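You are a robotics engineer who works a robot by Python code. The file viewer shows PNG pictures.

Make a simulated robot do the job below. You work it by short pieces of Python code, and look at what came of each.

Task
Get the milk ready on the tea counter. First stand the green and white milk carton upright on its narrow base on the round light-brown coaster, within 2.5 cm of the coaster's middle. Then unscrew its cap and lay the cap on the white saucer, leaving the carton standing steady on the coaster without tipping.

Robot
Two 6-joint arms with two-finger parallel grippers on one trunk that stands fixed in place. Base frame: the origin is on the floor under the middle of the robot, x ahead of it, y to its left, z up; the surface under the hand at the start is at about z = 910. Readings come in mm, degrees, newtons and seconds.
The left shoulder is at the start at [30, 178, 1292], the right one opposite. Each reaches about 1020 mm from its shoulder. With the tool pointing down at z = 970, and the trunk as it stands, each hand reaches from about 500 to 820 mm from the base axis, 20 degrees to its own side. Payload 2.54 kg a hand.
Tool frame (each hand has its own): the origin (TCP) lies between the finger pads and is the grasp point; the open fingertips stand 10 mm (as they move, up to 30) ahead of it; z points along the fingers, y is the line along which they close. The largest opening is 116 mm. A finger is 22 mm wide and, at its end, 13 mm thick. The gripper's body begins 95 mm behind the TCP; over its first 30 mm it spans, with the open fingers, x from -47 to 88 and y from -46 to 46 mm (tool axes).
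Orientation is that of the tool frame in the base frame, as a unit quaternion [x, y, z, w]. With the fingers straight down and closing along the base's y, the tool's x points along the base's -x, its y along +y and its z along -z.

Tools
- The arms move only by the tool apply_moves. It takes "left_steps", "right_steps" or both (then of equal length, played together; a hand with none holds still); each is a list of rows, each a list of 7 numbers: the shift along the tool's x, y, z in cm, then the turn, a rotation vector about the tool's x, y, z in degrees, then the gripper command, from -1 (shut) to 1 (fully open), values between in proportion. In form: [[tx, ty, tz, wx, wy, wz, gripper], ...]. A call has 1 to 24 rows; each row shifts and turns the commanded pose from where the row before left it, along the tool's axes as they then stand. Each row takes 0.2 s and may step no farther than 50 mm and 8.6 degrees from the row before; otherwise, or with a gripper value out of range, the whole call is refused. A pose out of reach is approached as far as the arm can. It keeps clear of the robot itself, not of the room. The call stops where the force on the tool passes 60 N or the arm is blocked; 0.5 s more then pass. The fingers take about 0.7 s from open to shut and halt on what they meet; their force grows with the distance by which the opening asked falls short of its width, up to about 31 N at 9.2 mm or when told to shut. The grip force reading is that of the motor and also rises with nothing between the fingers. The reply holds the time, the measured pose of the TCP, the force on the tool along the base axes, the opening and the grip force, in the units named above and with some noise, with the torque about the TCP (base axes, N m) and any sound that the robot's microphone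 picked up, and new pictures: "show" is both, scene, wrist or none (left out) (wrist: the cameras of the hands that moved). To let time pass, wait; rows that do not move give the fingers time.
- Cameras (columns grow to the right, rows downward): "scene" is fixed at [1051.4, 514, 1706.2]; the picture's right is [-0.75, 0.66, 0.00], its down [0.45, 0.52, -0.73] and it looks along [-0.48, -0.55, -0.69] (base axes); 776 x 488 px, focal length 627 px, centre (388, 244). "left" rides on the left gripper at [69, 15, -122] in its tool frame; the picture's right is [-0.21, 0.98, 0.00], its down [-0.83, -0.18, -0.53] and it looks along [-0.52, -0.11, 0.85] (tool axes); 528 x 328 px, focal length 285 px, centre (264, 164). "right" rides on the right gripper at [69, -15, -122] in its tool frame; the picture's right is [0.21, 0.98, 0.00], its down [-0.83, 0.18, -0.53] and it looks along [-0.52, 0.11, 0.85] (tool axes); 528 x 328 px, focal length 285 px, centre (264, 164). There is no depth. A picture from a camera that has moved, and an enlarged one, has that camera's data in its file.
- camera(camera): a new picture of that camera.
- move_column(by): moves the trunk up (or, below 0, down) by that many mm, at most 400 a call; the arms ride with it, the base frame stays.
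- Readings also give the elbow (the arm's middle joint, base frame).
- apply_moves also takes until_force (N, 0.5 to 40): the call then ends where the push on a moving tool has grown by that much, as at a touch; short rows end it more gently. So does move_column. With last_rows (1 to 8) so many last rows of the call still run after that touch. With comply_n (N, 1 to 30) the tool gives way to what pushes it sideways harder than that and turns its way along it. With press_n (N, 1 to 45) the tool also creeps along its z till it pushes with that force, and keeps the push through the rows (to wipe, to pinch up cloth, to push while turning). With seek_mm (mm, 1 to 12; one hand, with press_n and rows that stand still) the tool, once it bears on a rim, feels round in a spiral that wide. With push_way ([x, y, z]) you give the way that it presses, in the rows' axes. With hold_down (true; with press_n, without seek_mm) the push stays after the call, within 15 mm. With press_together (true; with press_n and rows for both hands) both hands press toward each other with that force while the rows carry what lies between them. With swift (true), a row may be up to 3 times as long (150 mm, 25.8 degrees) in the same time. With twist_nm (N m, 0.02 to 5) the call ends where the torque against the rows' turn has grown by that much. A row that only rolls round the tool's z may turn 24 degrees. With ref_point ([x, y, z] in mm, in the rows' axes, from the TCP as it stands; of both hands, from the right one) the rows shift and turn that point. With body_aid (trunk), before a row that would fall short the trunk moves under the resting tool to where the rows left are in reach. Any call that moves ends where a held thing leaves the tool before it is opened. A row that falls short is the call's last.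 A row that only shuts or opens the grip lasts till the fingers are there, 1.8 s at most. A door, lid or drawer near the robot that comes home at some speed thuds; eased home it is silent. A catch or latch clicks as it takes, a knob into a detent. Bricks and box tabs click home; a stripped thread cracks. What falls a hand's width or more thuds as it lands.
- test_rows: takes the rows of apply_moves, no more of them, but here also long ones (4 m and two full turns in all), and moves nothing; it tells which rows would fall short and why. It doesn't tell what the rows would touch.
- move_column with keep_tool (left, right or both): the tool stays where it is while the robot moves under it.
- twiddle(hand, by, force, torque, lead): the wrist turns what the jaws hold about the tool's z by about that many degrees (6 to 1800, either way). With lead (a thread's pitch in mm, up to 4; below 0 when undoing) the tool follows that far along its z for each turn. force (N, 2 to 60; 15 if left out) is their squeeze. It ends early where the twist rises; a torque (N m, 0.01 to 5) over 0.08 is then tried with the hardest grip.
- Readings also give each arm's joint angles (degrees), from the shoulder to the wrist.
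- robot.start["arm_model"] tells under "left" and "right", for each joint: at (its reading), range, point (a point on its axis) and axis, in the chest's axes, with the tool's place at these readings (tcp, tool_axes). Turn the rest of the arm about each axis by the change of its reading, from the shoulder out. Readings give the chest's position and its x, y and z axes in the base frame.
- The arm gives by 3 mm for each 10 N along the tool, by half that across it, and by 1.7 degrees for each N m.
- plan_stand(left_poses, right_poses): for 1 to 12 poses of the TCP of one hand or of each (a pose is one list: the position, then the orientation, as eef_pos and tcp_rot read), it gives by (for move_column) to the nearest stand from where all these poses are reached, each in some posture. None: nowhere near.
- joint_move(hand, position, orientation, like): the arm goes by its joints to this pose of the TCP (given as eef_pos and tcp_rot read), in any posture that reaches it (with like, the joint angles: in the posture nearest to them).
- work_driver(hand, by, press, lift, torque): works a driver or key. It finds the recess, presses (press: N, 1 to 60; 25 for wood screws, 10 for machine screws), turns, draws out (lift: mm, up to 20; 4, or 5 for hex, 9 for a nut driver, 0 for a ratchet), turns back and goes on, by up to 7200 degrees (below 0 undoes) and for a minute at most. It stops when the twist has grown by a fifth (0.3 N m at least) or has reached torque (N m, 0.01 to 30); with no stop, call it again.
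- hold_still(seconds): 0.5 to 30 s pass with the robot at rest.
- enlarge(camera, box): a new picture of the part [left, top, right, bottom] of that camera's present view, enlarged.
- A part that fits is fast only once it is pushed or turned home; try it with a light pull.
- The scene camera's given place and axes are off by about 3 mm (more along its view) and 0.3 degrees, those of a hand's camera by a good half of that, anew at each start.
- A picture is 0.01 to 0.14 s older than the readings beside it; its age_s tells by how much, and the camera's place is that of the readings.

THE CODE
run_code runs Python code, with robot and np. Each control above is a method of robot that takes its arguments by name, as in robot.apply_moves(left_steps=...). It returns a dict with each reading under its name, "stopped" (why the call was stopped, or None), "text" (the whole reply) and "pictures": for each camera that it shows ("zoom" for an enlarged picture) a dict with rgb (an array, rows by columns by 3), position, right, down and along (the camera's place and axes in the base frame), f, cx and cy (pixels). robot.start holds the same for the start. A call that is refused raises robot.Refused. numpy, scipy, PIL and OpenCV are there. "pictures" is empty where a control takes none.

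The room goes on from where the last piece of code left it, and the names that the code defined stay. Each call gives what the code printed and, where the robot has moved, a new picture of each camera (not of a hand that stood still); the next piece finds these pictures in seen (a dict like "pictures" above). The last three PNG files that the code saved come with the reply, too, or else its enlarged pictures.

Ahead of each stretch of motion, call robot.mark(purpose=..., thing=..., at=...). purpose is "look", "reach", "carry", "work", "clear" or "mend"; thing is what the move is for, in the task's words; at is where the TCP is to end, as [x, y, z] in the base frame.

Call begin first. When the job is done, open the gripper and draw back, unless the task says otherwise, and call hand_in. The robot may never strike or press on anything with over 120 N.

Request:
begin()

```text
The code runs in /workdir/runs/start0.
time: 0.0
left_eef_pos: [482.3, 254.6, 1263.7]
left_tcp_rot: [0.0, 1.0, -0.001, -0.001]
left_force: [0.2, -0.4, 0.4]
left_moment: [0.0, -0.05, -0.02]
left_opening: 116.0
left_gripper_force: 0.1
left_joint angles: [9.5, 9.1, 0.0, 113.3, 0.0, 89.9, -9.5]
left_elbow: [83.6, 186.4, 1641.4]
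right_eef_pos: [524.6, -152.7, 1288.2]
right_tcp_rot: [0.0, 1.0, 0.0, 0.0]
right_force: [-0.3, 0.2, -0.8]
right_moment: [0.01, 0.0, 0.04]
right_opening: 115.9
right_gripper_force: 0.1
right_joint angles: [-2.8, 13.3, 0.0, 107.9, 0.0, 89.9, 2.8]
right_elbow: [109.3, -176.6, 1637.8]
trunk travel left (down, up): [-340.0, 200.0]
chest position: [4.4, 0.7, 1291.9]
chest axes: [[1.0, 0.0004, -0.0025], [-0.0004, 1.0, -0.0003], [0.0025, 0.0003, 1.0]]
at 0 s; pictures: scene, right, left
```

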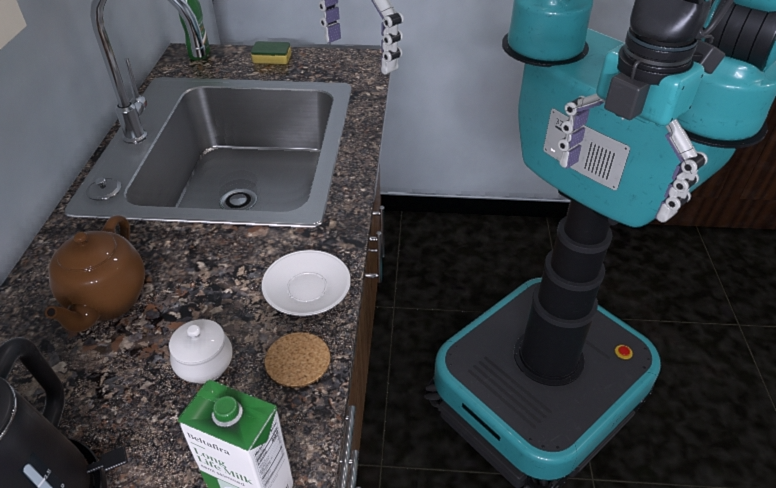

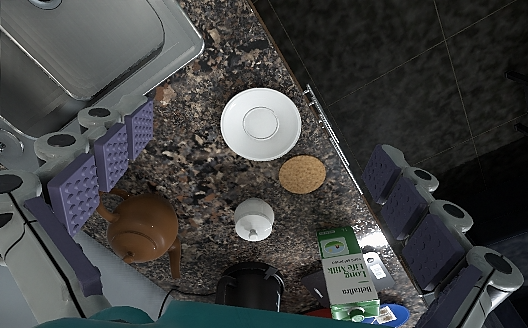

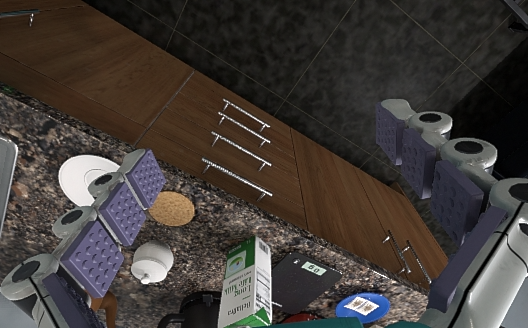

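```python
import numpy as np, cv2
from PIL import Image
print(robot.start.keys())
print(robot.start['arm_model'])
for k,p in robot.start['pictures'].items():
    print(k,{a:b for a,b in p.items() if a!='rgb'})
z=robot.enlarge(camera='scene',box=[140,328,380,488])
print(z['text'])
z2=robot.enlarge(camera='right',box=[270,200,430,328])
z3=robot.enlarge(camera='left',box=[190,208,350,328])
```

```text
dict_keys(['stopped', 'text', 'time', 'left_eef_pos', 'left_tcp_rot', 'left_force', 'left_moment', 'left_opening', 'left_gripper_force', 'left_joint angles', 'left_elbow', 'right_eef_pos', 'right_tcp_rot', 'right_force', 'right_moment', 'right_opening', 'right_gripper_force', 'right_joint angles', 'right_elbow', 'trunk travel left (down, up)', 'chest position', 'chest axes', 'pictures', 'arm_model'])
{'left': {'at': [9.54, 9.11, 0.0, 113.34, 0.01, 89.91, -9.52], 'range': [[-129.0, 129.0], [-52.0, 84.0], [0.0, 0.0], [28.0, 167.0], [-164.0, 164.0], [-115.0, 115.0], [-172.0, 172.0]], 'point': [[27.1, 177.8, -162.3], [26.7, 177.8, 1.4], [43.0, 180.5, 106.2], [81.0, 187.0, 350.7], [376.9, 236.7, 222.2], [475.5, 253.3, 222.4], [475.8, 253.3, 157.4]], 'axis': [[-0.0025, -0.0003, 1.0], [0.0, 0.0, 0.0], [0.0, 0.0, 0.0], [0.0, 0.0, 0.0], [-0.9862, -0.1658, -0.0025], [-0.1658, 0.9862, -0.0004], [-0.0042, -0.0003, 1.0]], 'slides': [False, False, False, False, False, False, False], 'tcp': [476.5, 253.4, -22.6], 'tool_axes': [[-1.0, -0.0004, -0.0042], [-0.0004, 1.0, 0.0003], [0.0042, 0.0003, -1.0]]}, 'right': {'at': [-2.84, 13.31, 0.0, 107.85, -0.01, 89.91, 2.81], 'range': [[-129.0, 129.0], [-52.0, 84.0], [0.0, 0.0], [28.0, 167.0], [-164.0, 164.0], [-115.0, 115.0], [-172.0, 172.0]], 'point': [[27.1, -178.4, -162.4], [26.7, -178.5, 1.3], [50.8, -177.3, 104.6], [107.2, -174.5, 345.6], [417.7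, -159.1, 246.4], [517.6, -154.1, 246.6], [517.9, -154.1, 181.6]], 'axis': [[0.0025, 0.0003, -1.0], [0.0, 0.0, 0.0], [0.0, 0.0, 0.0], [0.0, 0.0, 0.0], [0.9988, 0.0496, 0.0025], [-0.0496, 0.9988, 0.0], [0.0042, 0.0002, -1.0]], 'slides': [False, False, False, False, False, False, False], 'tcp': [518.6, -154.1, 1.6], 'tool_axes': [[-1.0, -0.0005, -0.0042], [-0.0005, 1.0, 0.0002], [0.0042, 0.0002, -1.0]]}}
scene {'position': array([1051.4,  514. , 1706.2]), 'right': array([-0.753,  0.658,  0.   ]), 'down': array([ 0.453 ,  0.5185, -0.7252]), 'along': array([-0.4772, -0.5461, -0.6885]), 'f': 626.6, 'cx': 388.0, 'cy': 244.0, 'age_s': 0.022}
right {'position': array([ 457.5, -169.1, 1409.6]), 'right': array([-2.159e-01,  9.764e-01, -4.000e-04]), 'down': array([0.8257, 0.1828, 0.5337]), 'along': array([ 0.5212,  0.1149, -0.8457]), 'f': 284.9, 'cx': 264.0, 'cy': 164.0, 'age_s': 0.038}
left {'position': array([ 413. ,  269. , 1386.5]), 'right': array([ 0.2146,  0.9767, -0.0014]), 'down': array([ 0.8268, -0.1809,  0.5326]), 'along': array([ 0.5199, -0.1154, -0.8464]), 'f': 284.9, 'cx': 264.0, 'cy': 164.0, 'age_s': 0.02}
3.05 times; it has an f, cx and cy of its own
at 0 s; pictures: 002_zoom.png, 003_zoom.png, 004_zoom.png
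```

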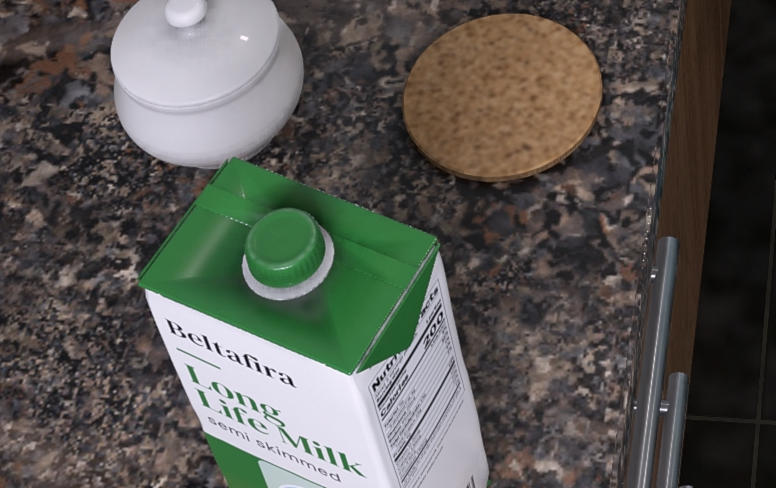

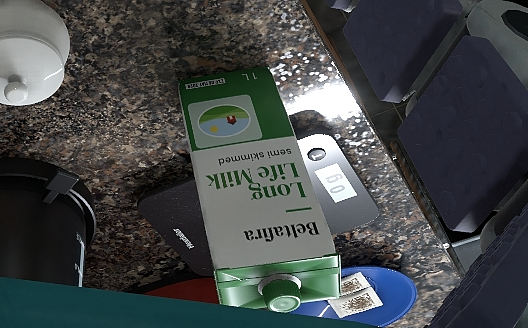

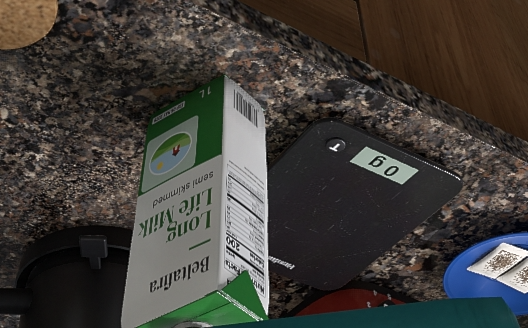

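```python
from scipy.spatial.transform import Rotation as Rot
def ray(p,u,v):
    d=p['along']+p['right']*(u-p['cx'])/p['f']+p['down']*(v-p['cy'])/p['f']
    return np.array(p['position'],float),d/np.linalg.norm(d)
def onz(p,u,v,z):
    o,d=ray(p,u,v); return o+d*(z-o[2])/d[2]
def tri(*obs):
    A=np.zeros((3,3));b=np.zeros(3);rs=[]
    for p,u,v in obs:
        o,d=ray(p,u,v);M=np.eye(3)-np.outer(d,d);A+=M;b+=M@o;rs.append((o,M))
    X=np.linalg.solve(A,b)
    return X,[round(float(np.linalg.norm(M@(X-o))),1) for o,M in rs]
def proj(p,X):
    d=np.array(X,float)-p['position'];a=d@p['along']
    return np.stack([p['cx']+p['f']*(d@p['right'])/a,p['cy']+p['f']*(d@p['down'])/a],-1)
np.set_printoptions(precision=1,suppress=True)
S0=robot.start['pictures']['scene'];R0=robot.start['pictures']['right'];L0=robot.start['pictures']['left']
ZS=z['pictures']['zoom'];ZR=z2['pictures']['zoom'];ZL=z3['pictures']['zoom']
print('coaster',tri((S0,298,359),(R0,302,174),(L0,171,209)))
print('saucer',tri((S0,307,287),(R0,261,123)))
print('sugar knob',tri((S0,194,331),(R0,253,232)))
print('cap',tri((ZS,282,237),(ZR,284,303)))
for n,(u,v) in dict(a=(231,158),b=(439,241),c=(355,373),d=(139,283)).items():
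    print(n,onz(ZS,u,v,1110))
print('bottom R',onz(ZR,179,81,910),onz(ZR,268,66,910))
print('bottom L',onz(ZL,150,119,910),onz(ZL,222,73,910),onz(ZL,265,106,910))
print('a',tri((ZS,231,158),(ZR,215,270)))
print('b',tri((ZS,439,241),(ZR,339,254),(ZL,218,292)))
print('c',tri((ZS,355,373),(ZR,340,297)))
print('d',tri((ZS,139,283),(ZR,220,306)))
print('edge',onz(S0,381,130,910),onz(S0,340,460,910))
z=robot.enlarge(camera='scene',box=[170,370,300,452])
z2=robot.enlarge(camera='right',box=[310,273,398,328])
```

```text
coaster (array([773.7, -17.2, 910.1]), [2.3, 1.2, 2.9])
saucer (array([ 676. , -126.9,  911.7]), [0.1, 0.1])
sugar knob (array([885.6, -99.7, 988.7]), [2.3, 2.3])
cap (array([ 939.2,  117.9, 1110.9]), [0.4, 0.4])
a [ 936.2   75.4 1110. ]
b [ 898.1  155.1 1110. ]
c [ 947.7  178.9 1110. ]
d [ 986.3  100.1 1110. ]
bottom R [927.8  66.6 910. ] [891.1 142.  910. ]
bottom L [934.5  64.2 910. ] [892.1 140.6 910. ] [940.  168.3 910. ]
a (array([ 933.3,   65.5, 1095.9]), [0.5, 0.5])
b (array([ 894.2,  145.3, 1097.8]), [2.2, 1.6, 3.3])
c (array([ 945.4,  171. , 1096.1]), [0.1, 0.1])
d (array([ 984.1,   88.4, 1092.3]), [0.6, 0.6])
edge [ 262.9 -412.7  910. ] [828.  159.6 910. ]
at 0 s; pictures: 005_zoom.png, 006_zoom.png
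```

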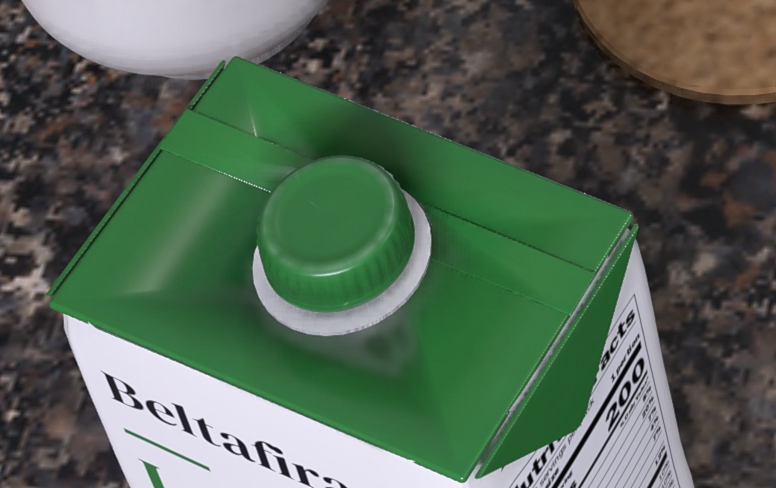

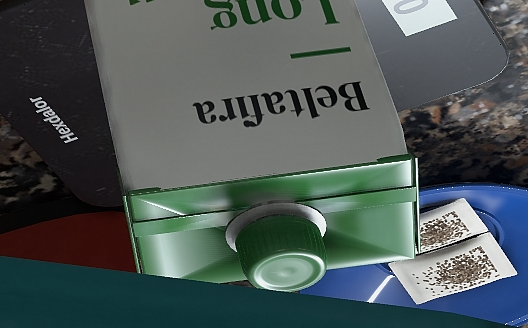

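```python
ZS2=z['pictures']['zoom'];ZR2=z2['pictures']['zoom']
for n,s,r in [('a',(234,57),(126,193)),('b',(632,213),(411,155)),('c',(466,480),(416,256)),('d',(52,305),(141,274)),('cap',(329,213),(288,271))]:
    print(n,tri((ZS2,*s),(ZR2,*r)))
print('cap dia',np.linalg.norm(onz(ZS2,257,240,1104)-onz(ZS2,412,228,1104)))
print('kettle switch',tri((S0,113,457),(ZR,62,183),(ZL,93,247)))
print('kettle base',onz(ZR,95,220,915),onz(ZR,20,158,915),onz(ZL,20,262,915))
print('coaster',[onz(ZS,u,v,916) for u,v in [(403,100),(602,85),(515,13),(490,177)]])
print('saucer',[onz(S0,u,v,925) for u,v in [(262,285),(350,280),(310,250),(303,315)]])
def Rside(az,pitch):
    a,p=np.radians([az,pitch])
    zt=np.array([np.cos(a)*np.cos(p),np.sin(a)*np.cos(p),-np.sin(p)]);yt=np.array([-np.sin(a),np.cos(a),0]);xt=np.cross(yt,zt)
    return Rot.from_matrix(np.stack([xt,yt,zt],1))
def pose(p,R): return [float(x) for x in p]+[float(x) for x in R.as_quat()]
for pit in (15,20,25):
    print(pit,robot.plan_stand(left_poses=[pose([939,117.5,1025],Rside(26,pit))])['text'])
    print(pit,robot.plan_stand(left_poses=[pose([939,117.5,1025],Rside(26,pit)),pose([774,-17,1031],Rside(-40,pit))],right_poses=[pose([774,-17,1125],Rside(0,90)),pose([774,-17,1160],Rside(0,90))])['text'])
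print(robot.plan_stand(right_poses=[pose([774,-17,1125],Rside(0,90)),pose([774,-17,1180],Rside(0,90)),pose([676,-127,935],Rside(0,90))])['text'])
z=robot.enlarge(camera='scene',box=[530,70,730,230])
z2=robot.enlarge(camera='right',box=[200,75,360,205])
z3=robot.enlarge(camera='scene',box=[200,240,430,395])
```

```text
a (array([ 932.8,   65.4, 1096. ]), [0.2, 0.2])
b (array([ 894.1,  145. , 1096.1]), [0.2, 0.2])
c (array([ 946.2,  170.7, 1095.9]), [0.2, 0.2])
d (array([ 983.9,   89.2, 1091.7]), [1.1, 1.1])
cap (array([ 939.4,  118.2, 1111.2]), [0.5, 0.5])
cap dia 28.09204374907956
kettle switch (array([1055.5,  -21.2,  945.5]), [1.9, 2.9, 2.1])
kettle base [1145.6   40.6  915. ] [1062.8  -60.2  915. ] [1109.1 -125.9  915. ]
coaster [array([816.5, -41.2, 916. ]), array([735.7,  17.2, 916. ]), array([742. , -49.4, 916. ]), array([809.7,  24.9, 916. ])]
saucer [array([ 737.1, -170.1,  925. ]), array([617.5, -81.1, 925. ]), array([ 625.5, -185.9,  925. ]), array([723.3, -70.5, 925. ])]
15 by: -200.0
15 by: None
20 by: -100.0
20 by: None
25 by: -100.0
25 by: None
by: None
at 0 s; pictures: scene, 014_zoom.png, 015_zoom.png, 016_zoom.png
```

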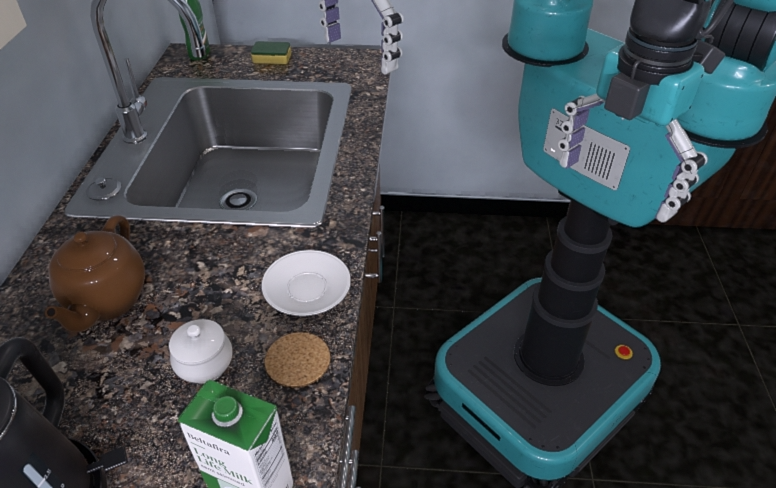

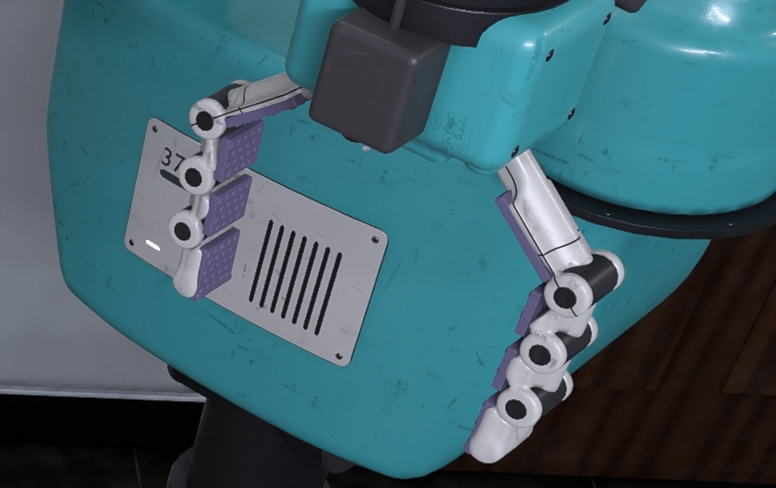

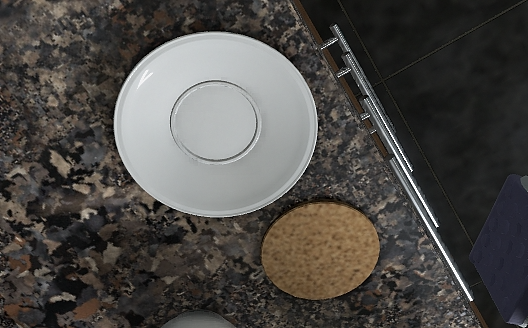

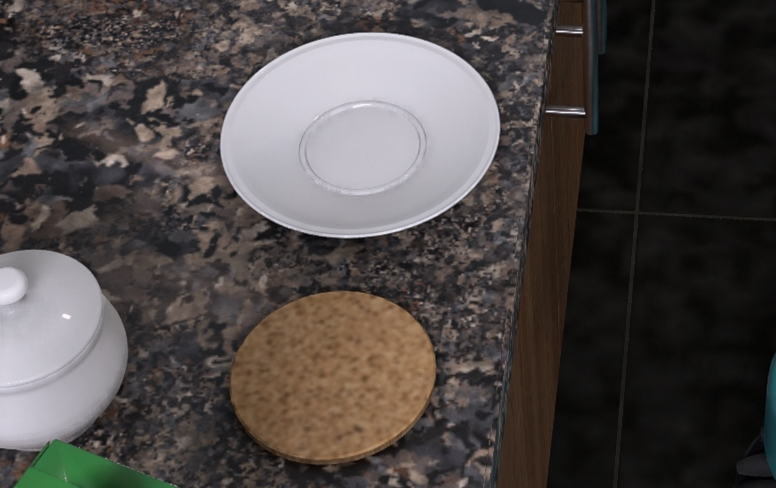

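```python
ZS3=z3['pictures']['zoom'];ZR3=z2['pictures']['zoom']
print('coaster',tri((ZS3,333,375),(ZR3,321.5,251)))
print('saucer well',tri((ZS3,363,147),(ZR3,215.5,122)))
print('saucer rim',tri((ZS3,360,134),(ZR3,216,123)))
sh=np.array([30,-178.]);c=np.array([775,-14.]);u=(c-sh)/np.linalg.norm(c-sh)
for off in (0,5,10,15,20,30):
    q=c-u*off
    print(off,q,[ (zz,robot.plan_stand(right_poses=[pose([*q,zz],Rside(12,90))])['text']) for zz in (1100,1130,1160,1190)])
for pit in (88,86,84,80):
    print(pit,[ (zz,robot.plan_stand(right_poses=[pose([*c,zz],Rside(12,pit))])['text']) for zz in (1100,1130,1160,1190)])
def row(p0,Ra,p1,Rb,g):
    return [float(x) for x in np.r_[Ra.inv().apply(np.array(p1,float)-p0)/10,np.degrees((Ra.inv()*Rb).as_rotvec()),g]]
st=robot.start
pr=np.array(st['right_eef_pos']);Rr=Rot.from_quat(st['right_tcp_rot'])
print(robot.test_rows(right_steps=[row(pr,Rr,[775,-14,1130],Rside(0,90),1)])['text'])
```

```text
coaster (array([774.3, -15.1, 909. ]), [0.5, 0.5])
saucer well (array([ 676.1, -127. ,  912.6]), [0.2, 0.2])
saucer rim (array([ 674.5, -128.1,  920.4]), [1.3, 1.3])
0 [775. -14.] [(1100, 'by: None'), (1130, 'by: None'), (1160, 'by: None'), (1190, 'by: None')]
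5 [770.1 -15.1] [(1100, 'by: None'), (1130, 'by: None'), (1160, 'by: None'), (1190, 'by: None')]
10 [765.2 -16.1] [(1100, 'by: None'), (1130, 'by: None'), (1160, 'by: None'), (1190, 'by: None')]
15 [760.4 -17.2] [(1100, 'by: None'), (1130, 'by: None'), (1160, 'by: None'), (1190, 'by: None')]
20 [755.5 -18.3] [(1100, 'by: None'), (1130, 'by: None'), (1160, 'by: None'), (1190, 'by: None')]
30 [745.7 -20.4] [(1100, 'by: 0.0'), (1130, 'by: 0.0'), (1160, 'by: 100.0'), (1190, 'by: 100.0')]
88 [(1100, 'by: None'), (1130, 'by: None'), (1160, 'by: None'), (1190, 'by: None')]
86 [(1100, 'by: None'), (1130, 'by: None'), (1160, 'by: None'), (1190, 'by: None')]
84 [(1100, 'by: 0.0'), (1130, 'by: 100.0'), (1160, 'by: 100.0'), (1190, 'by: 100.0')]
80 [(1100, 'by: 0.0'), (1130, 'by: 0.0'), (1160, 'by: 100.0'), (1190, 'by: 100.0')]
every row is in reach
at 0 s; pictures: scene
```

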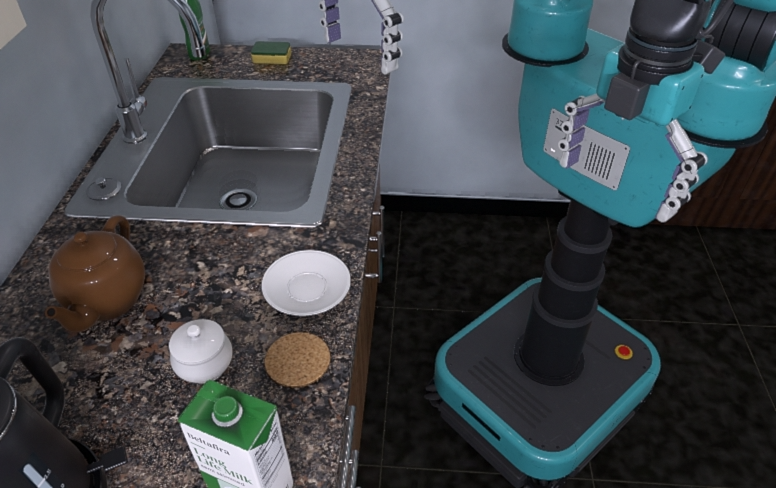

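```python
for off in (-20,-15,-10,-5,0,8):
    q=c-u*off
    for zz in (1060,1110,1150,1190):
        print(off,zz,robot.test_rows(right_steps=[row(pr,Rr,[*q,zz],Rside(0,90),1)])['text'].replace('\n',' | ')[:260])
pl=np.array(st['left_eef_pos']);Rl=Rot.from_quat(st['left_tcp_rot'])
for dz in (0,40,80):
    a=np.array([840,69,1055+dz]);b=np.array([939,117.5,1025+dz]);Rg=Rside(26,22)
    print(dz,robot.test_rows(left_steps=[row(pl,Rl,a,Rg,1),row(a,Rg,b,Rg,1)])['text'])
```

```text
-20 1060 right hand would fall short: row 1 (row 1: joint 2 at its end (1 is at the shoulder); short by 4.0 mm and 0.0 degrees; no clear posture reaches the last pose from here; it does with the tool turned by [0.0, -15.0, 0.0] degrees about the base axes; with body_ai
-20 1110 right hand would fall short: row 1 (row 1: joint 2 at its end (1 is at the shoulder); short by 5.0 mm and 0.0 degrees; no clear posture reaches the last pose from here; it does with the tool turned by [0.0, -15.0, 0.0] degrees about the base axes; with body_ai
-20 1150 right hand would fall short: row 1 (row 1: the arm is stretched; short by 11.0 mm and 0.0 degrees; no clear posture reaches the last pose from here; it does with the tool turned by [21.0, -21.0, 0.0] degrees about the base axes; with body_aid the robot looks f
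-20 1190 right hand would fall short: row 1 (row 1: the arm is stretched; short by 20.0 mm and 0.0 degrees; no clear posture reaches the last pose from here; it does with the tool turned by [21.0, -21.0, 0.0] degrees about the base axes; with body_aid the robot looks f
-15 1060 every row is in reach
-15 1110 every row is in reach
-15 1150 right hand would fall short: row 1 (row 1: the arm is stretched; short by 5.0 mm and 0.0 degrees; the last pose is in reach with the trunk moved by 50.0 mm; with body_aid the robot looks for a place from which the rows are in reach)
-15 1190 right hand would fall short: row 1 (row 1: the arm is stretched; short by 14.0 mm and 0.0 degrees; the last pose is in reach with the trunk moved by 100.0 mm; with body_aid the robot looks for a place from which the rows are in reach)
-10 1060 every row is in reach
-10 1110 every row is in reach
-10 1150 every row is in reach
-10 1190 right hand would fall short: row 1 (row 1: the arm is stretched; short by 9.0 mm and 0.0 degrees; the last pose is in reach with the trunk moved by 50.0 mm; with body_aid the robot looks for a place from which the rows are in reach)
-5 1060 every row is in reach
-5 1110 every row is in reach
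-5 1150 every row is in reach
-5 1190 every row is in reach
0 1060 every row is in reach
0 1110 every row is in reach
0 1150 every row is in reach
0 1190 every row is in reach
8 1060 every row is in reach
8 1110 every row is in reach
8 1150 every row is in reach
8 1190 every row is in reach
0 left hand would fall short: row 2 (row 2: joint 2 at its end (1 is at the shoulder); short by 23.0 mm and 0.0 degrees; the last pose is in reach with the trunk moved by -150.0 mm; with body_aid the robot looks for a place from which the rows are in reach)
40 every row is in reach
80 every row is in reach
at 0 s; pictures: scene
```

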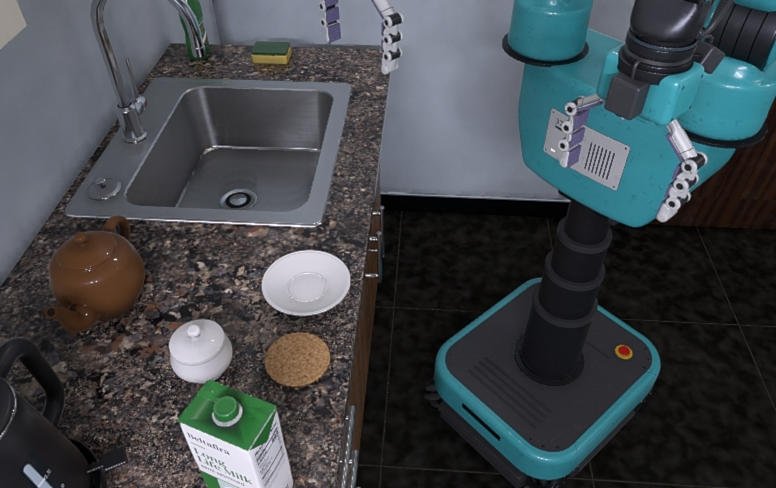

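```python
from scipy.spatial.transform import Slerp
def cur(r,h): return np.array(r[h+'_eef_pos'],float),Rot.from_quat(r[h+'_tcp_rot'])
def rows_from(p0,Ra,seq):
    out=[]
    for p1,Rb,g in seq:
        out.append(row(p0,Ra,p1,Rb,g));p0=np.array(p1,float);Ra=Rb
    a=np.array(out)
    assert np.linalg.norm(a[:,:3],axis=1).max()<5,np.linalg.norm(a[:,:3],axis=1)
    return out
def bez(P,s):
    P=[np.array(p,float) for p in P]
    while len(P)>1: P=[a*(1-s)+b*s for a,b in zip(P[:-1],P[1:])]
    return P[0]
def ss(t): t=np.clip(t,0,1);return t*t*(3-2*t)
def sl(Ra,Rb,s): return Ra*Rot.from_rotvec((Ra.inv()*Rb).as_rotvec()*s)
def brief(r):
    print('stopped:',r['stopped'])
    for k in r:
        if k not in('text','pictures','stopped','chest axes','left_elbow','right_elbow'): print(' ',k,r[k])
Rg=Rside(26,22);G=np.array([939.2,117.9,1025]);ap=np.array([np.cos(np.radians(26)),np.sin(np.radians(26)),0])
def approach(p0,R0_,dz=0):
    g=G+[0,0,dz];N=22
    P=[p0,p0+[120,-110,-50],g-ap*190+[0,0,60],g-ap*90+[0,0,25],g]
    return [(bez(P,ss(i/N)),sl(R0_,Rg,ss(i/15)),1) for i in range(1,N+1)]
seq=approach(pl,Rl,60)
for p,R_,g in seq[10:]:
    d=p-G-[0,0,60];print(p,round(d@ap),round(d@np.array([-ap[1],ap[0],0]),1),p-R_.apply([0,0,245]))
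rw=rows_from(pl,Rl,seq)
t=robot.test_rows(left_steps=rw)['text'];print(t)
if t.startswith('every'):
    robot.mark(purpose='reach',thing='milk carton',at=G.tolist())
    r=robot.move_column(by=-60)
    p0,R0_=cur(r,'left')
    r=robot.apply_moves(left_steps=rows_from(p0,R0_,approach(p0,R0_)))
    brief(r)
```

```text
[ 742.2   92.  1157.1] -188 63.1 [ 555.1   11.7 1293.4]
[ 774.3   85.  1144.4] -163 42.7 [ 579.    -3.3 1263.1]
[ 804.1   82.  1132.8] -137 27.0 [ 603.6  -12.3 1237.3]
[ 831.3   82.7 1122.4] -112 15.7 [ 628.   -15.5 1217.6]
[ 855.6   86.3 1113.4] -89 8.2 [ 651.4  -13.3 1205.2]
[ 876.9   91.7 1105.7] -67 3.8 [ 672.7   -7.9 1197.5]
[ 895.2   98.  1099.4] -48 1.5 [ 691.    -1.5 1191.2]
[ 910.4  104.3 1094.2] -32 0.4 [ 706.3    4.8 1186. ]
[ 922.6  109.9 1090.2] -18 0.1 [ 718.4   10.3 1182. ]
[ 931.6  114.2 1087.4] -8 0.0 [ 727.5   14.6 1179.1]
[ 937.3  117.  1085.6] -2 0.0 [ 733.1   17.4 1177.4]
[ 939.2  117.9 1085. ] 0 0.0 [ 735.    18.3 1176.8]
every row is in reach
stopped: None
  time 7.0
  left_eef_pos [938.2, 116.2, 1028.2]
  left_tcp_rot [-0.184, 0.808, 0.125, 0.545]
  left_force [-0.9, -0.4, 0.1]
  left_moment [-0.01, 0.03, 0.0]
  left_opening 116.0
  left_gripper_force 0.1
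  left_joint angles [-12.9, 78.3, 0.0, 123.7, -57.5, 43.5, 65.2]
  right_eef_pos [525.6, -154.8, 1228.4]
  right_tcp_rot [0.0, 1.0, 0.0, 0.0]
  right_force [-0.2, 0.7, 1.1]
  right_moment [0.0, 0.0, -0.01]
  right_opening 115.9
  right_gripper_force 0.0
  right_joint angles [-2.9, 13.2, 0.0, 107.9, 0.0, 89.9, 2.8]
  left joints allow a turn about the tool's z of [230.0, -100.0]
  trunk travel left (down, up) [-280.0, 260.0]
  chest position [5.3, -0.5, 1231.4]
at 7 s; pictures: scene, right, left
```

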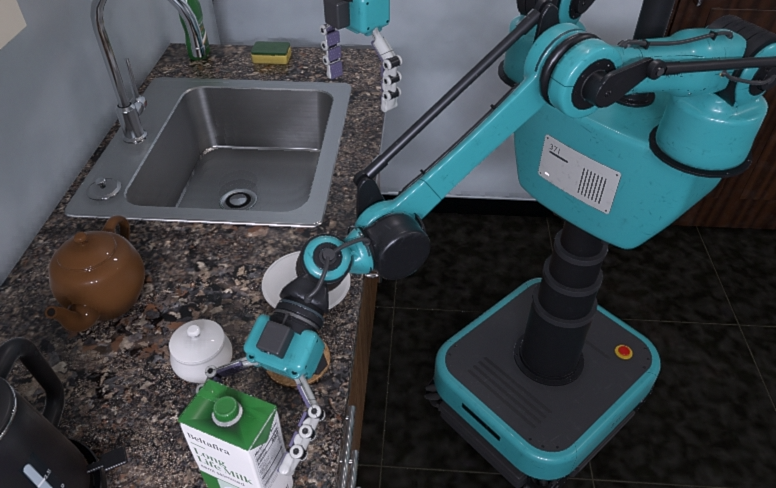

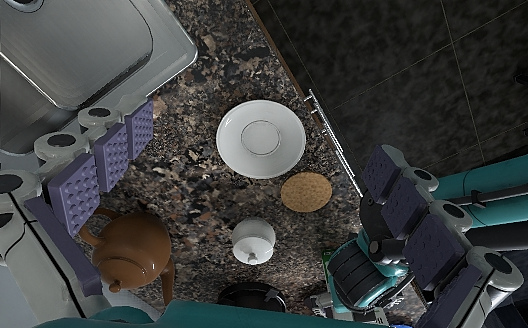

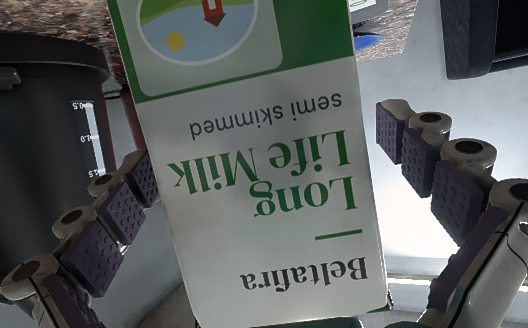

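```python
L1=seen['left'];R1=seen['right']
p0,R0_=cur(r,'left');lat=np.array([-ap[1],ap[0],0])
def onplane(p,u,v,X,n):
    o,d=ray(p,u,v);return o+d*((X-o)@n)/(d@n)
for uv in [(133,102),(196,325),(357,54),(388,305)]:
    X=onplane(L1,*uv,G-ap*28.5,ap);print(uv,X,round((X-p0)@lat,1))
zz=robot.enlarge(camera='right',box=[200,90,360,220])
```

```text
(133, 102) [933.3  65.1 993.2] -43.8
(196, 325) [ 933.    65.6 1095.4] -43.2
(357, 54) [894.7 144.1 994. ] 44.1
(388, 305) [ 895.5  142.4 1097. ] 42.3
at 7 s; pictures: 092_zoom.png
```

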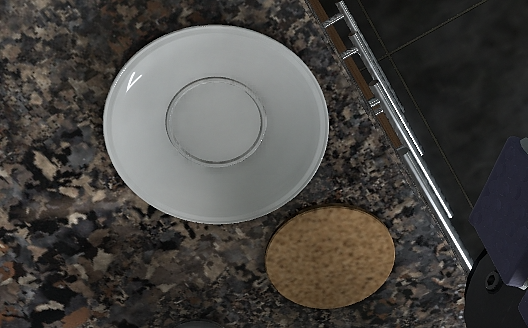

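```python
ZR4=zz['pictures']['zoom']
print(tri((ZS3,333,375),(ZR4,330.5,258)),tri((ZS3,363,147),(ZR4,215.5,122)))
def gcmd(w): return w/58-1
GL=gcmd(79)
robot.mark(purpose='reach',thing='milk carton',at=G.tolist())
r=robot.apply_moves(left_steps=[[0,0,0,0,0,0,GL]])
brief(r)
```

```text
(array([774.2, -14.8, 909. ]), [0.8, 0.8]) (array([ 675.9, -126.4,  912.8]), [0.2, 0.2])
stopped: None
  time 7.7
  left_eef_pos [937.3, 116.3, 1028.7]
  left_tcp_rot [-0.185, 0.807, 0.127, 0.546]
  left_force [-2.3, 0.3, 0.7]
  left_mean force [-0.48, 0.18, 0.71]
  left_moment [0.09, -0.05, 0.01]
  left_opening 87.8
  left_gripper_force 27.5
  left_joint angles [-13.0, 78.3, 0.0, 123.8, -57.7, 43.6, 65.3]
  right_eef_pos [525.4, -154.9, 1228.5]
  right_tcp_rot [0.0, 1.0, 0.0, 0.0]
  right_force [0.0, -0.4, 0.3]
  right_mean force [0.04, -0.11, -0.17]
  right_moment [-0.04, -0.01, 0.0]
  right_opening 115.9
  right_gripper_force 0.1
  right_joint angles [-2.9, 13.2, 0.0, 107.9, 0.0, 89.9, 2.8]
  left joints allow a turn about the tool's z of [230.0, -100.0]
  trunk travel left (down, up) [-280.0, 260.0]
  chest position [4.9, -0.5, 1231.4]
at 8 s; pictures: scene, left
```

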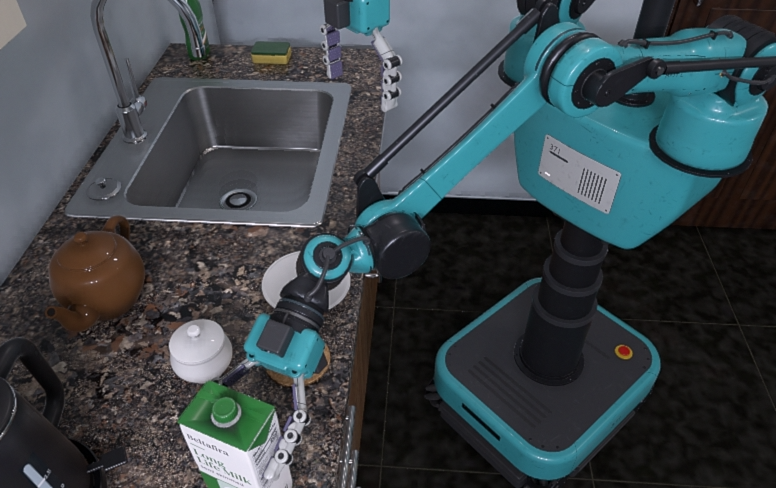

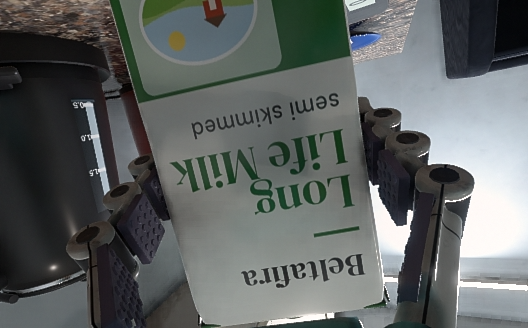

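```python
L2=seen['left'];pg,Rgm=cur(r,'left')
C=np.array([770.5,-15.])
robot.mark(purpose='carry',thing='milk carton',at=[*C.tolist(),1034])
r=robot.move_column(by=60)
brief(r)
```

```text
stopped: None
  time 9.2
  left_eef_pos [939.1, 115.1, 1087.5]
  left_tcp_rot [-0.184, 0.808, 0.126, 0.545]
  left_force [3.0, -1.7, -1.0]
  left_moment [-0.1, -0.23, -0.12]
  left_opening 87.8
  left_gripper_force 25.3
  left_joint angles [-13.0, 78.3, 0.0, 123.7, -57.6, 43.5, 65.2]
  right_eef_pos [525.5, -154.0, 1288.7]
  right_tcp_rot [0.0, 1.0, 0.0, 0.0]
  right_force [-0.2, 0.2, -0.5]
  right_moment [0.0, -0.02, -0.01]
  right_opening 115.9
  right_gripper_force 0.0
  right_joint angles [-2.9, 13.0, 0.0, 107.8, 0.0, 89.9, 2.8]
  trunk travel left (down, up) [-340.0, 200.0]
  chest position [4.4, -1.3, 1291.4]
at 9 s; pictures: scene, right, left
```

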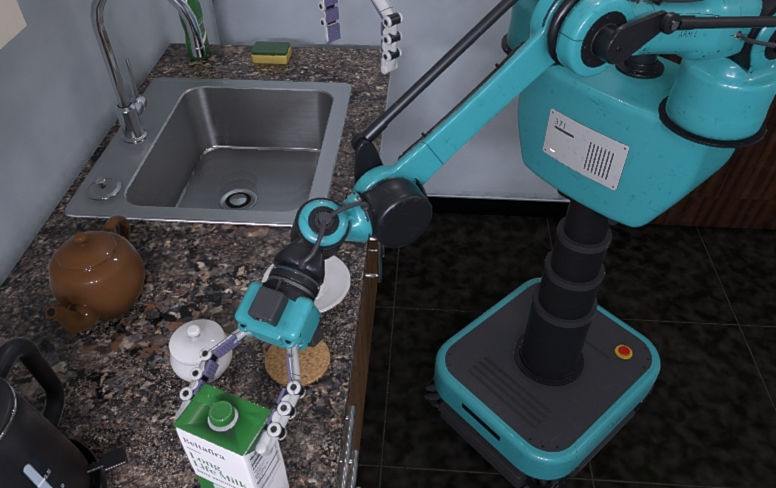

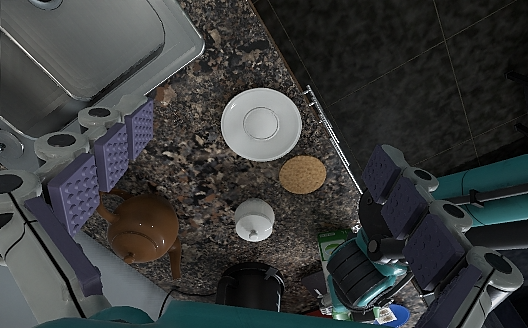

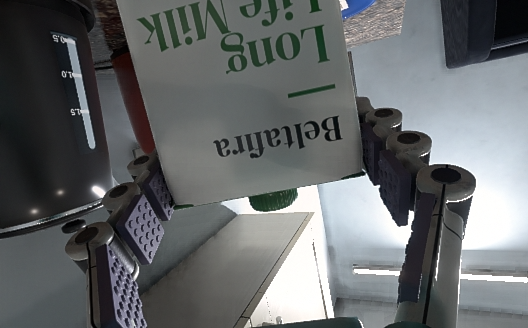

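```python
print(r['text'])
L3=seen['left']
za=robot.enlarge(camera='scene',box=[140,338,380,488])
zb=robot.enlarge(camera='right',box=[270,200,430,328])
zc=robot.enlarge(camera='left',box=[60,40,480,300])
print(za.keys())
```

```text
time: 9.2
left_eef_pos: [939.1, 115.1, 1087.5]
left_tcp_rot: [-0.184, 0.808, 0.126, 0.545]
left_force: [3.0, -1.7, -1.0]
left_moment: [-0.1, -0.23, -0.12]
left_opening: 87.8
left_gripper_force: 25.3
left_joint angles: [-13.0, 78.3, 0.0, 123.7, -57.6, 43.5, 65.2]
left_elbow: [368.1, 101.2, 1361.6]
right_eef_pos: [525.5, -154.0, 1288.7]
right_tcp_rot: [0.0, 1.0, 0.0, 0.0]
right_force: [-0.2, 0.2, -0.5]
right_moment: [0.0, -0.02, -0.01]
right_opening: 115.9
right_gripper_force: 0.0
right_joint angles: [-2.9, 13.0, 0.0, 107.8, 0.0, 89.9, 2.8]
right_elbow: [110.0, -173.9, 1637.4]
trunk travel left (down, up): [-340.0, 200.0]
chest position: [4.4, -1.3, 1291.4]
chest axes: [[1.0, 0.0, -0.0037], [0.0, 1.0, 0.0006], [0.0037, -0.0006, 1.0]]
dict_keys(['stopped', 'text', '3.23 times; it has an f, cx and cy of its own', 'pictures'])
at 9 s; pictures: 097_zoom.png, 098_zoom.png, 099_zoom.png
```

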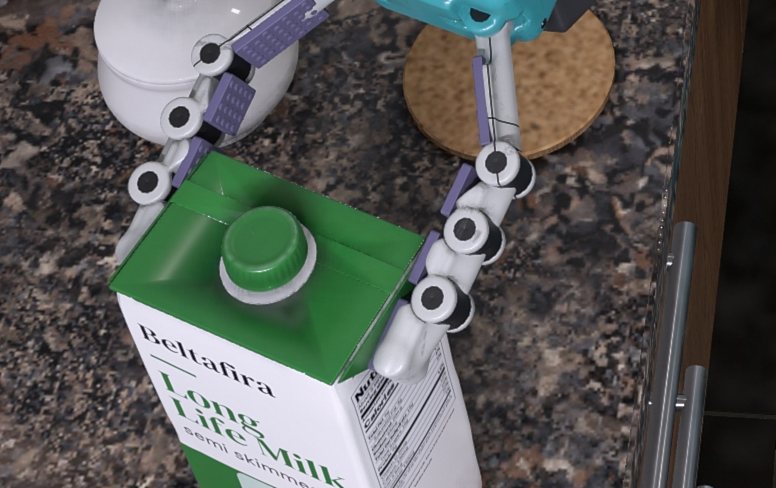

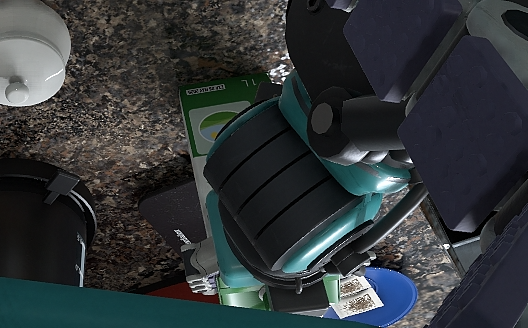

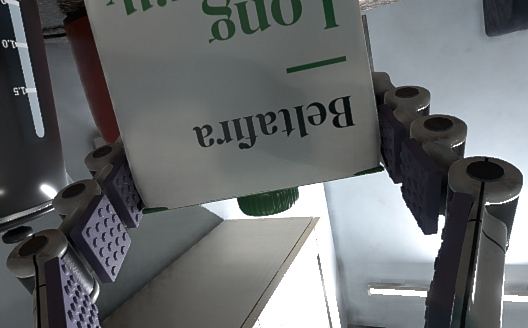

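```python
A=za['pictures']['zoom'];B=zb['pictures']['zoom'];Cc=zc['pictures']['zoom']
print('a',tri((A,211,151),(Cc,142,213)))
print('b',tri((A,424,238),(Cc,383,171)))
for n,uv in dict(a=(211,151),b=(424,238),c=(333,383),d=(110,287)).items(): print(n,onz(A,*uv,1096))
print('cap',onz(A,261,236,1111))
print('bottom now',onz(B,180,89,908),onz(B,268,72,908))
print('bottom before',onz(ZR,179,81,908),onz(ZR,268,66,908))
im=np.hstack([ZR['rgb'][40:140,160:300],B['rgb'][40:140,160:300]])
Image.fromarray(im).resize((1120,400),Image.LANCZOS).save('cmp.png')
```

```text
a (array([ 939.4,   68.5, 1099.3]), [1.1, 1.1])
b (array([ 903.4,  147.7, 1100.5]), [1.5, 1.5])
a [ 939.1   67.4 1096. ]
b [ 901.7  146.4 1096. ]
c [ 953.3  171.8 1096. ]
d [ 991.3   92.9 1096. ]
cap [ 945.9  119.1 1111. ]
bottom now [938.1  70.3 908. ] [898.7 144.6 908. ]
bottom before [929.7  67.6 908. ] [892.9 143.2 908. ]
at 9 s; pictures: cmp.png
```

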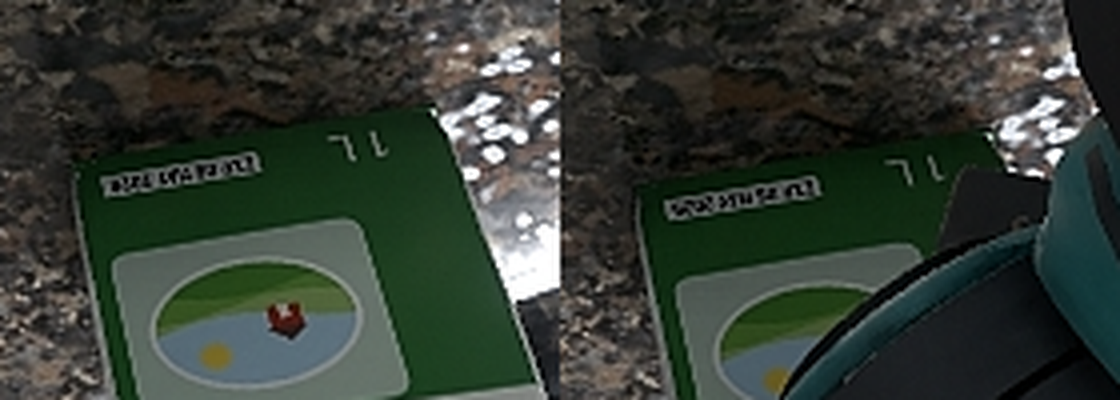

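```python
p0,R0_=cur(r,'left')
p1=p0+ap*8+lat*0.8
robot.mark(purpose='mend',thing='milk carton',at=(p1-[0,0,70]).tolist())
r=robot.apply_moves(left_steps=rows_from(p0,R0_,[(p0,R0_,gcmd(106)),(p1,R0_,gcmd(106))]))
r=robot.move_column(by=-70)
brief(r)
```

```text
stopped: None
  time 11.8
  left_eef_pos [944.8, 122.1, 1017.2]
  left_tcp_rot [-0.184, 0.808, 0.127, 0.546]
  left_force [-0.2, 1.3, -0.4]
  left_moment [-0.01, 0.03, 0.0]
  left_opening 105.8
  left_gripper_force 0.1
  left_joint angles [-12.4, 79.3, 0.0, 122.3, -57.3, 43.1, 64.8]
  right_eef_pos [525.8, -154.2, 1219.1]
  right_tcp_rot [0.0, 1.0, 0.0, 0.0]
  right_force [-1.0, 0.1, 0.7]
  right_moment [-0.03, -0.02, 0.02]
  right_opening 115.9
  right_gripper_force 0.0
  right_joint angles [-2.9, 13.1, 0.0, 107.7, 0.0, 89.9, 2.8]
  trunk travel left (down, up) [-270.0, 270.0]
  chest position [5.2, -0.9, 1221.0]
at 12 s; pictures: scene, right, left
```

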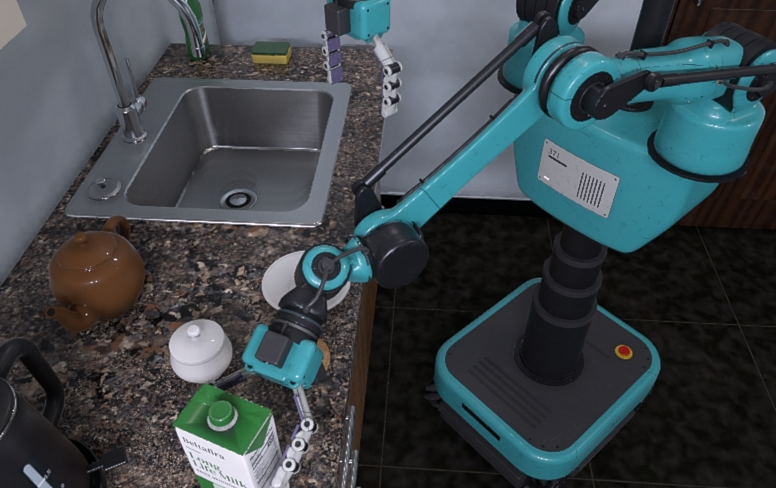

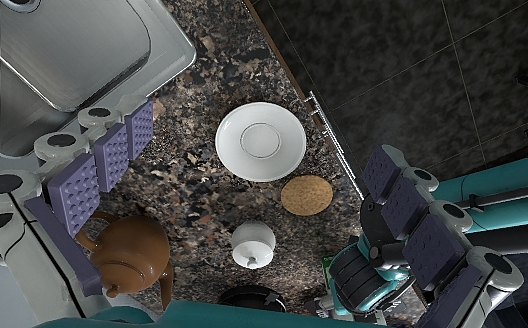

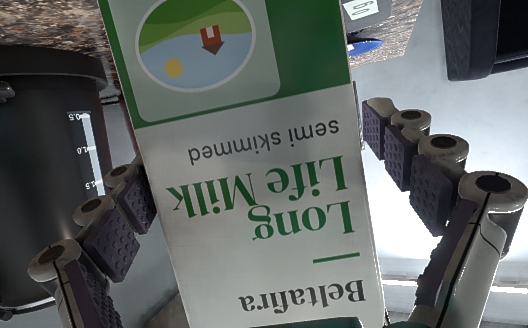

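```python
za=robot.enlarge(camera='scene',box=[140,338,380,488])
A2=za['pictures']['zoom'];L4=seen['left']
def match(Ia,Ib,u,v,w=18,s=40):
    a=cv2.cvtColor(Ia,cv2.COLOR_RGB2GRAY);b=cv2.cvtColor(Ib,cv2.COLOR_RGB2GRAY)
    t=a[v-w:v+w,u-w:u+w];x0=max(u-w-s,0);y0=max(v-w-s,0)
    m=cv2.matchTemplate(b[y0:v+w+s,x0:u+w+s],t,cv2.TM_CCOEFF_NORMED);_,q,_,l=cv2.minMaxLoc(m)
    return l[0]+x0+w,l[1]+y0+w,round(q,2)
for uv in [(261,250),(333,383),(200,350)]: print(uv,match(A['rgb'],A2['rgb'],*uv,w=35))
# pose of carton face from SIFT, reference: L1 (known face plane)
sift=cv2.SIFT_create()
def feats(p):
    g=cv2.cvtColor(p['rgb'],cv2.COLOR_RGB2GRAY);g=cv2.resize(g,None,fx=2,fy=2,interpolation=cv2.INTER_CUBIC)
    k,d=sift.detectAndCompute(g,None);return (np.array([x.pt for x in k])+0.5)/2,d
k1,d1=feats(L1)
Rc0=Rot.from_euler('z',26,degrees=True);top0=np.array([939.2,117.9,1096])
X1=np.array([Rc0.inv().apply(onplane(L1,*uv,G-ap*28.5,ap)-top0) for uv in k1])
m=(abs(X1[:,1])<41)&(X1[:,2]<-3)&(X1[:,2]>-180);X1=X1[m];d1=d1[m]
def carton(p):
    k,d=feats(p);ms=[a for a,b in cv2.BFMatcher().knnMatch(d1,d,k=2) if a.distance<0.75*b.distance]
    O=np.array([X1[a.queryIdx] for a in ms]);I=np.array([k[a.trainIdx] for a in ms])
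    H,inl=cv2.findHomography(O[:,1:],I,cv2.RANSAC,1.5);inl=inl.ravel()>0
    K=np.array([[p['f'],0,p['cx']],[0,p['f'],p['cy']],[0,0,1]])
    ok,rv,tv=cv2.solvePnP(O[inl],I[inl],K,None)
    Rw=np.stack([p['right'],p['down'],p['along']],1)
    Rc=Rot.from_matrix(Rw)*Rot.from_rotvec(rv.ravel());t=Rw@tv.ravel()+p['position']
    return t,Rc,int(inl.sum())
for n,p in dict(L2=L2,L3=L3,L4=L4).items():
    t,Rc,ni=carton(p);print(n,t,Rc.as_euler('ZYX',degrees=True),ni)
```

```text
(261, 250) (260, 249, 0.97)
(333, 383) (333, 382, 0.98)
(200, 350) (199, 349, 0.99)
L2 [ 939.3  118.3 1096. ] [26.4  0.2  0.1] 263
L3 [ 945.1  120.5 1094.9] [27.5  1.1  0.3] 163
L4 [ 944.8  119.1 1096.6] [25.7 -0.  -0. ] 266
at 12 s; pictures: 103_zoom.png
```

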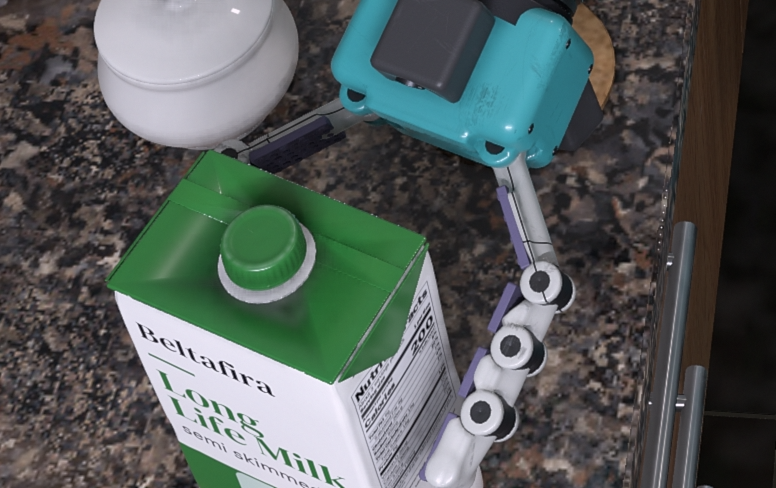

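```python
p0,R0_=cur(r,'left')
p1=p0+ap*3-lat*2.5
robot.mark(purpose='mend',thing='milk carton',at=p1.tolist())
r=robot.apply_moves(left_steps=rows_from(p0,R0_,[(p1,R0_,gcmd(100)),(p1,R0_,-1)]))
print(r['left_eef_pos'],r['left_force'],r['left_opening'],r['left_gripper_force'])
p0,R0_=cur(r,'left');pg,Rgm=p0,R0_
robot.mark(purpose='carry',thing='milk carton',at=[*C.tolist(),1023])
r=robot.apply_moves(left_steps=rows_from(p0,R0_,[(p0+[0,0,h],R0_,-1) for h in (1.5,4,8,12,14,14,14)]),show='wrist')
brief(r)
t,Rc,ni=carton(r['pictures']['left']);print(t,Rc.as_euler('ZYX',degrees=True),ni)
```

```text
[946.6, 119.4, 1018.5] [-1.2, -1.5, 2.0] 87.9 30.6
stopped: None
  time 14.5
  left_eef_pos [949.2, 120.7, 1030.6]
  left_tcp_rot [-0.183, 0.808, 0.126, 0.545]
  left_force [0.7, 0.1, -8.4]
  left_mean force [0.11, 0.0, -7.94]
  left_moment [0.03, -0.02, 0.03]
  left_opening 87.9
  left_gripper_force 30.3
  left_joint angles [-12.5, 78.3, 0.0, 120.6, -57.3, 43.2, 64.8]
  right_eef_pos [524.6, -154.1, 1217.4]
  right_tcp_rot [0.001, 1.0, 0.0, 0.0]
  right_force [-0.1, -1.2, -0.1]
  right_mean force [-0.07, 0.22, -0.1]
  right_moment [0.02, 0.03, 0.0]
  right_opening 115.9
  right_gripper_force 0.0
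  right_joint angles [-2.9, 13.0, 0.0, 107.7, 0.0, 89.9, 2.8]
  left joints allow a turn about the tool's z of [230.0, -100.0]
  trunk travel left (down, up) [-270.0, 270.0]
  chest position [5.9, -0.5, 1218.8]
[ 949.   120.7 1109.3] [25.9 -0.   0. ] 254
at 15 s; pictures: scene, left
```

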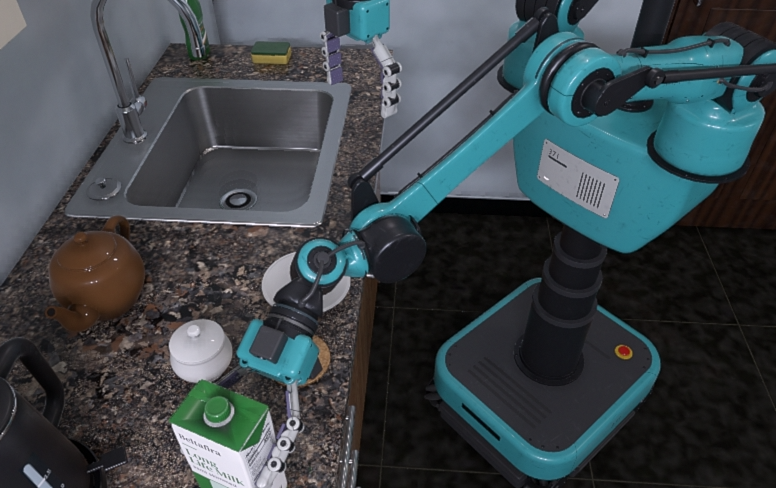

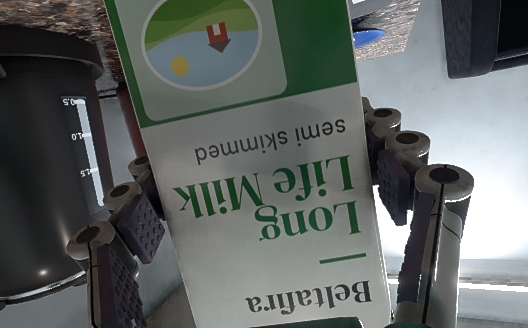

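```python
p0,R0_=cur(r,'left')
offL=R0_.inv().apply(t-p0)
Rp=Rot.from_euler('z',-66,degrees=True)*R0_
p1=np.array([*C,1035.])
N=22
seq=[(bez([p0,p0*0.67+p1*0.33+[0,0,9],p0*0.33+p1*0.67+[0,0,12],p1],ss(i/N)),sl(R0_,Rp,ss(i/N)),-1) for i in range(1,N+1)]
rw=rows_from(p0,R0_,seq)
tx=robot.test_rows(left_steps=rw)['text'];print(tx)
if tx.startswith('every'):
    robot.mark(purpose='carry',thing='milk carton',at=[*C.tolist(),1023])
    r=robot.apply_moves(left_steps=rw,show='wrist')
    brief(r)
    zb=robot.enlarge(camera='right',box=[250,150,410,280])
```

```text
every row is in reach
stopped: None
  time 19.3
  left_eef_pos [770.8, -15.5, 1035.5]
  left_tcp_rot [0.282, 0.779, -0.189, 0.526]
  left_force [-0.2, -0.6, -8.3]
  left_moment [-0.01, 0.01, -0.03]
  left_opening 87.9
  left_gripper_force 30.3
  left_joint angles [-5.0, 57.4, 0.0, 149.6, 55.0, 40.2, -62.1]
  right_eef_pos [524.7, -154.0, 1217.3]
  right_tcp_rot [0.0, 1.0, 0.0, 0.0]
  right_force [0.1, -0.1, -0.4]
  right_moment [0.02, -0.01, 0.02]
  right_opening 115.9
  right_gripper_force 0.1
  right_joint angles [-2.9, 13.1, 0.0, 107.7, 0.0, 89.9, 2.8]
  left joints allow a turn about the tool's z of [110.0, -230.0]
  trunk travel left (down, up) [-270.0, 270.0]
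  chest position [4.7, -0.5, 1221.0]
at 19 s; pictures: scene, left, 109_zoom.png
```

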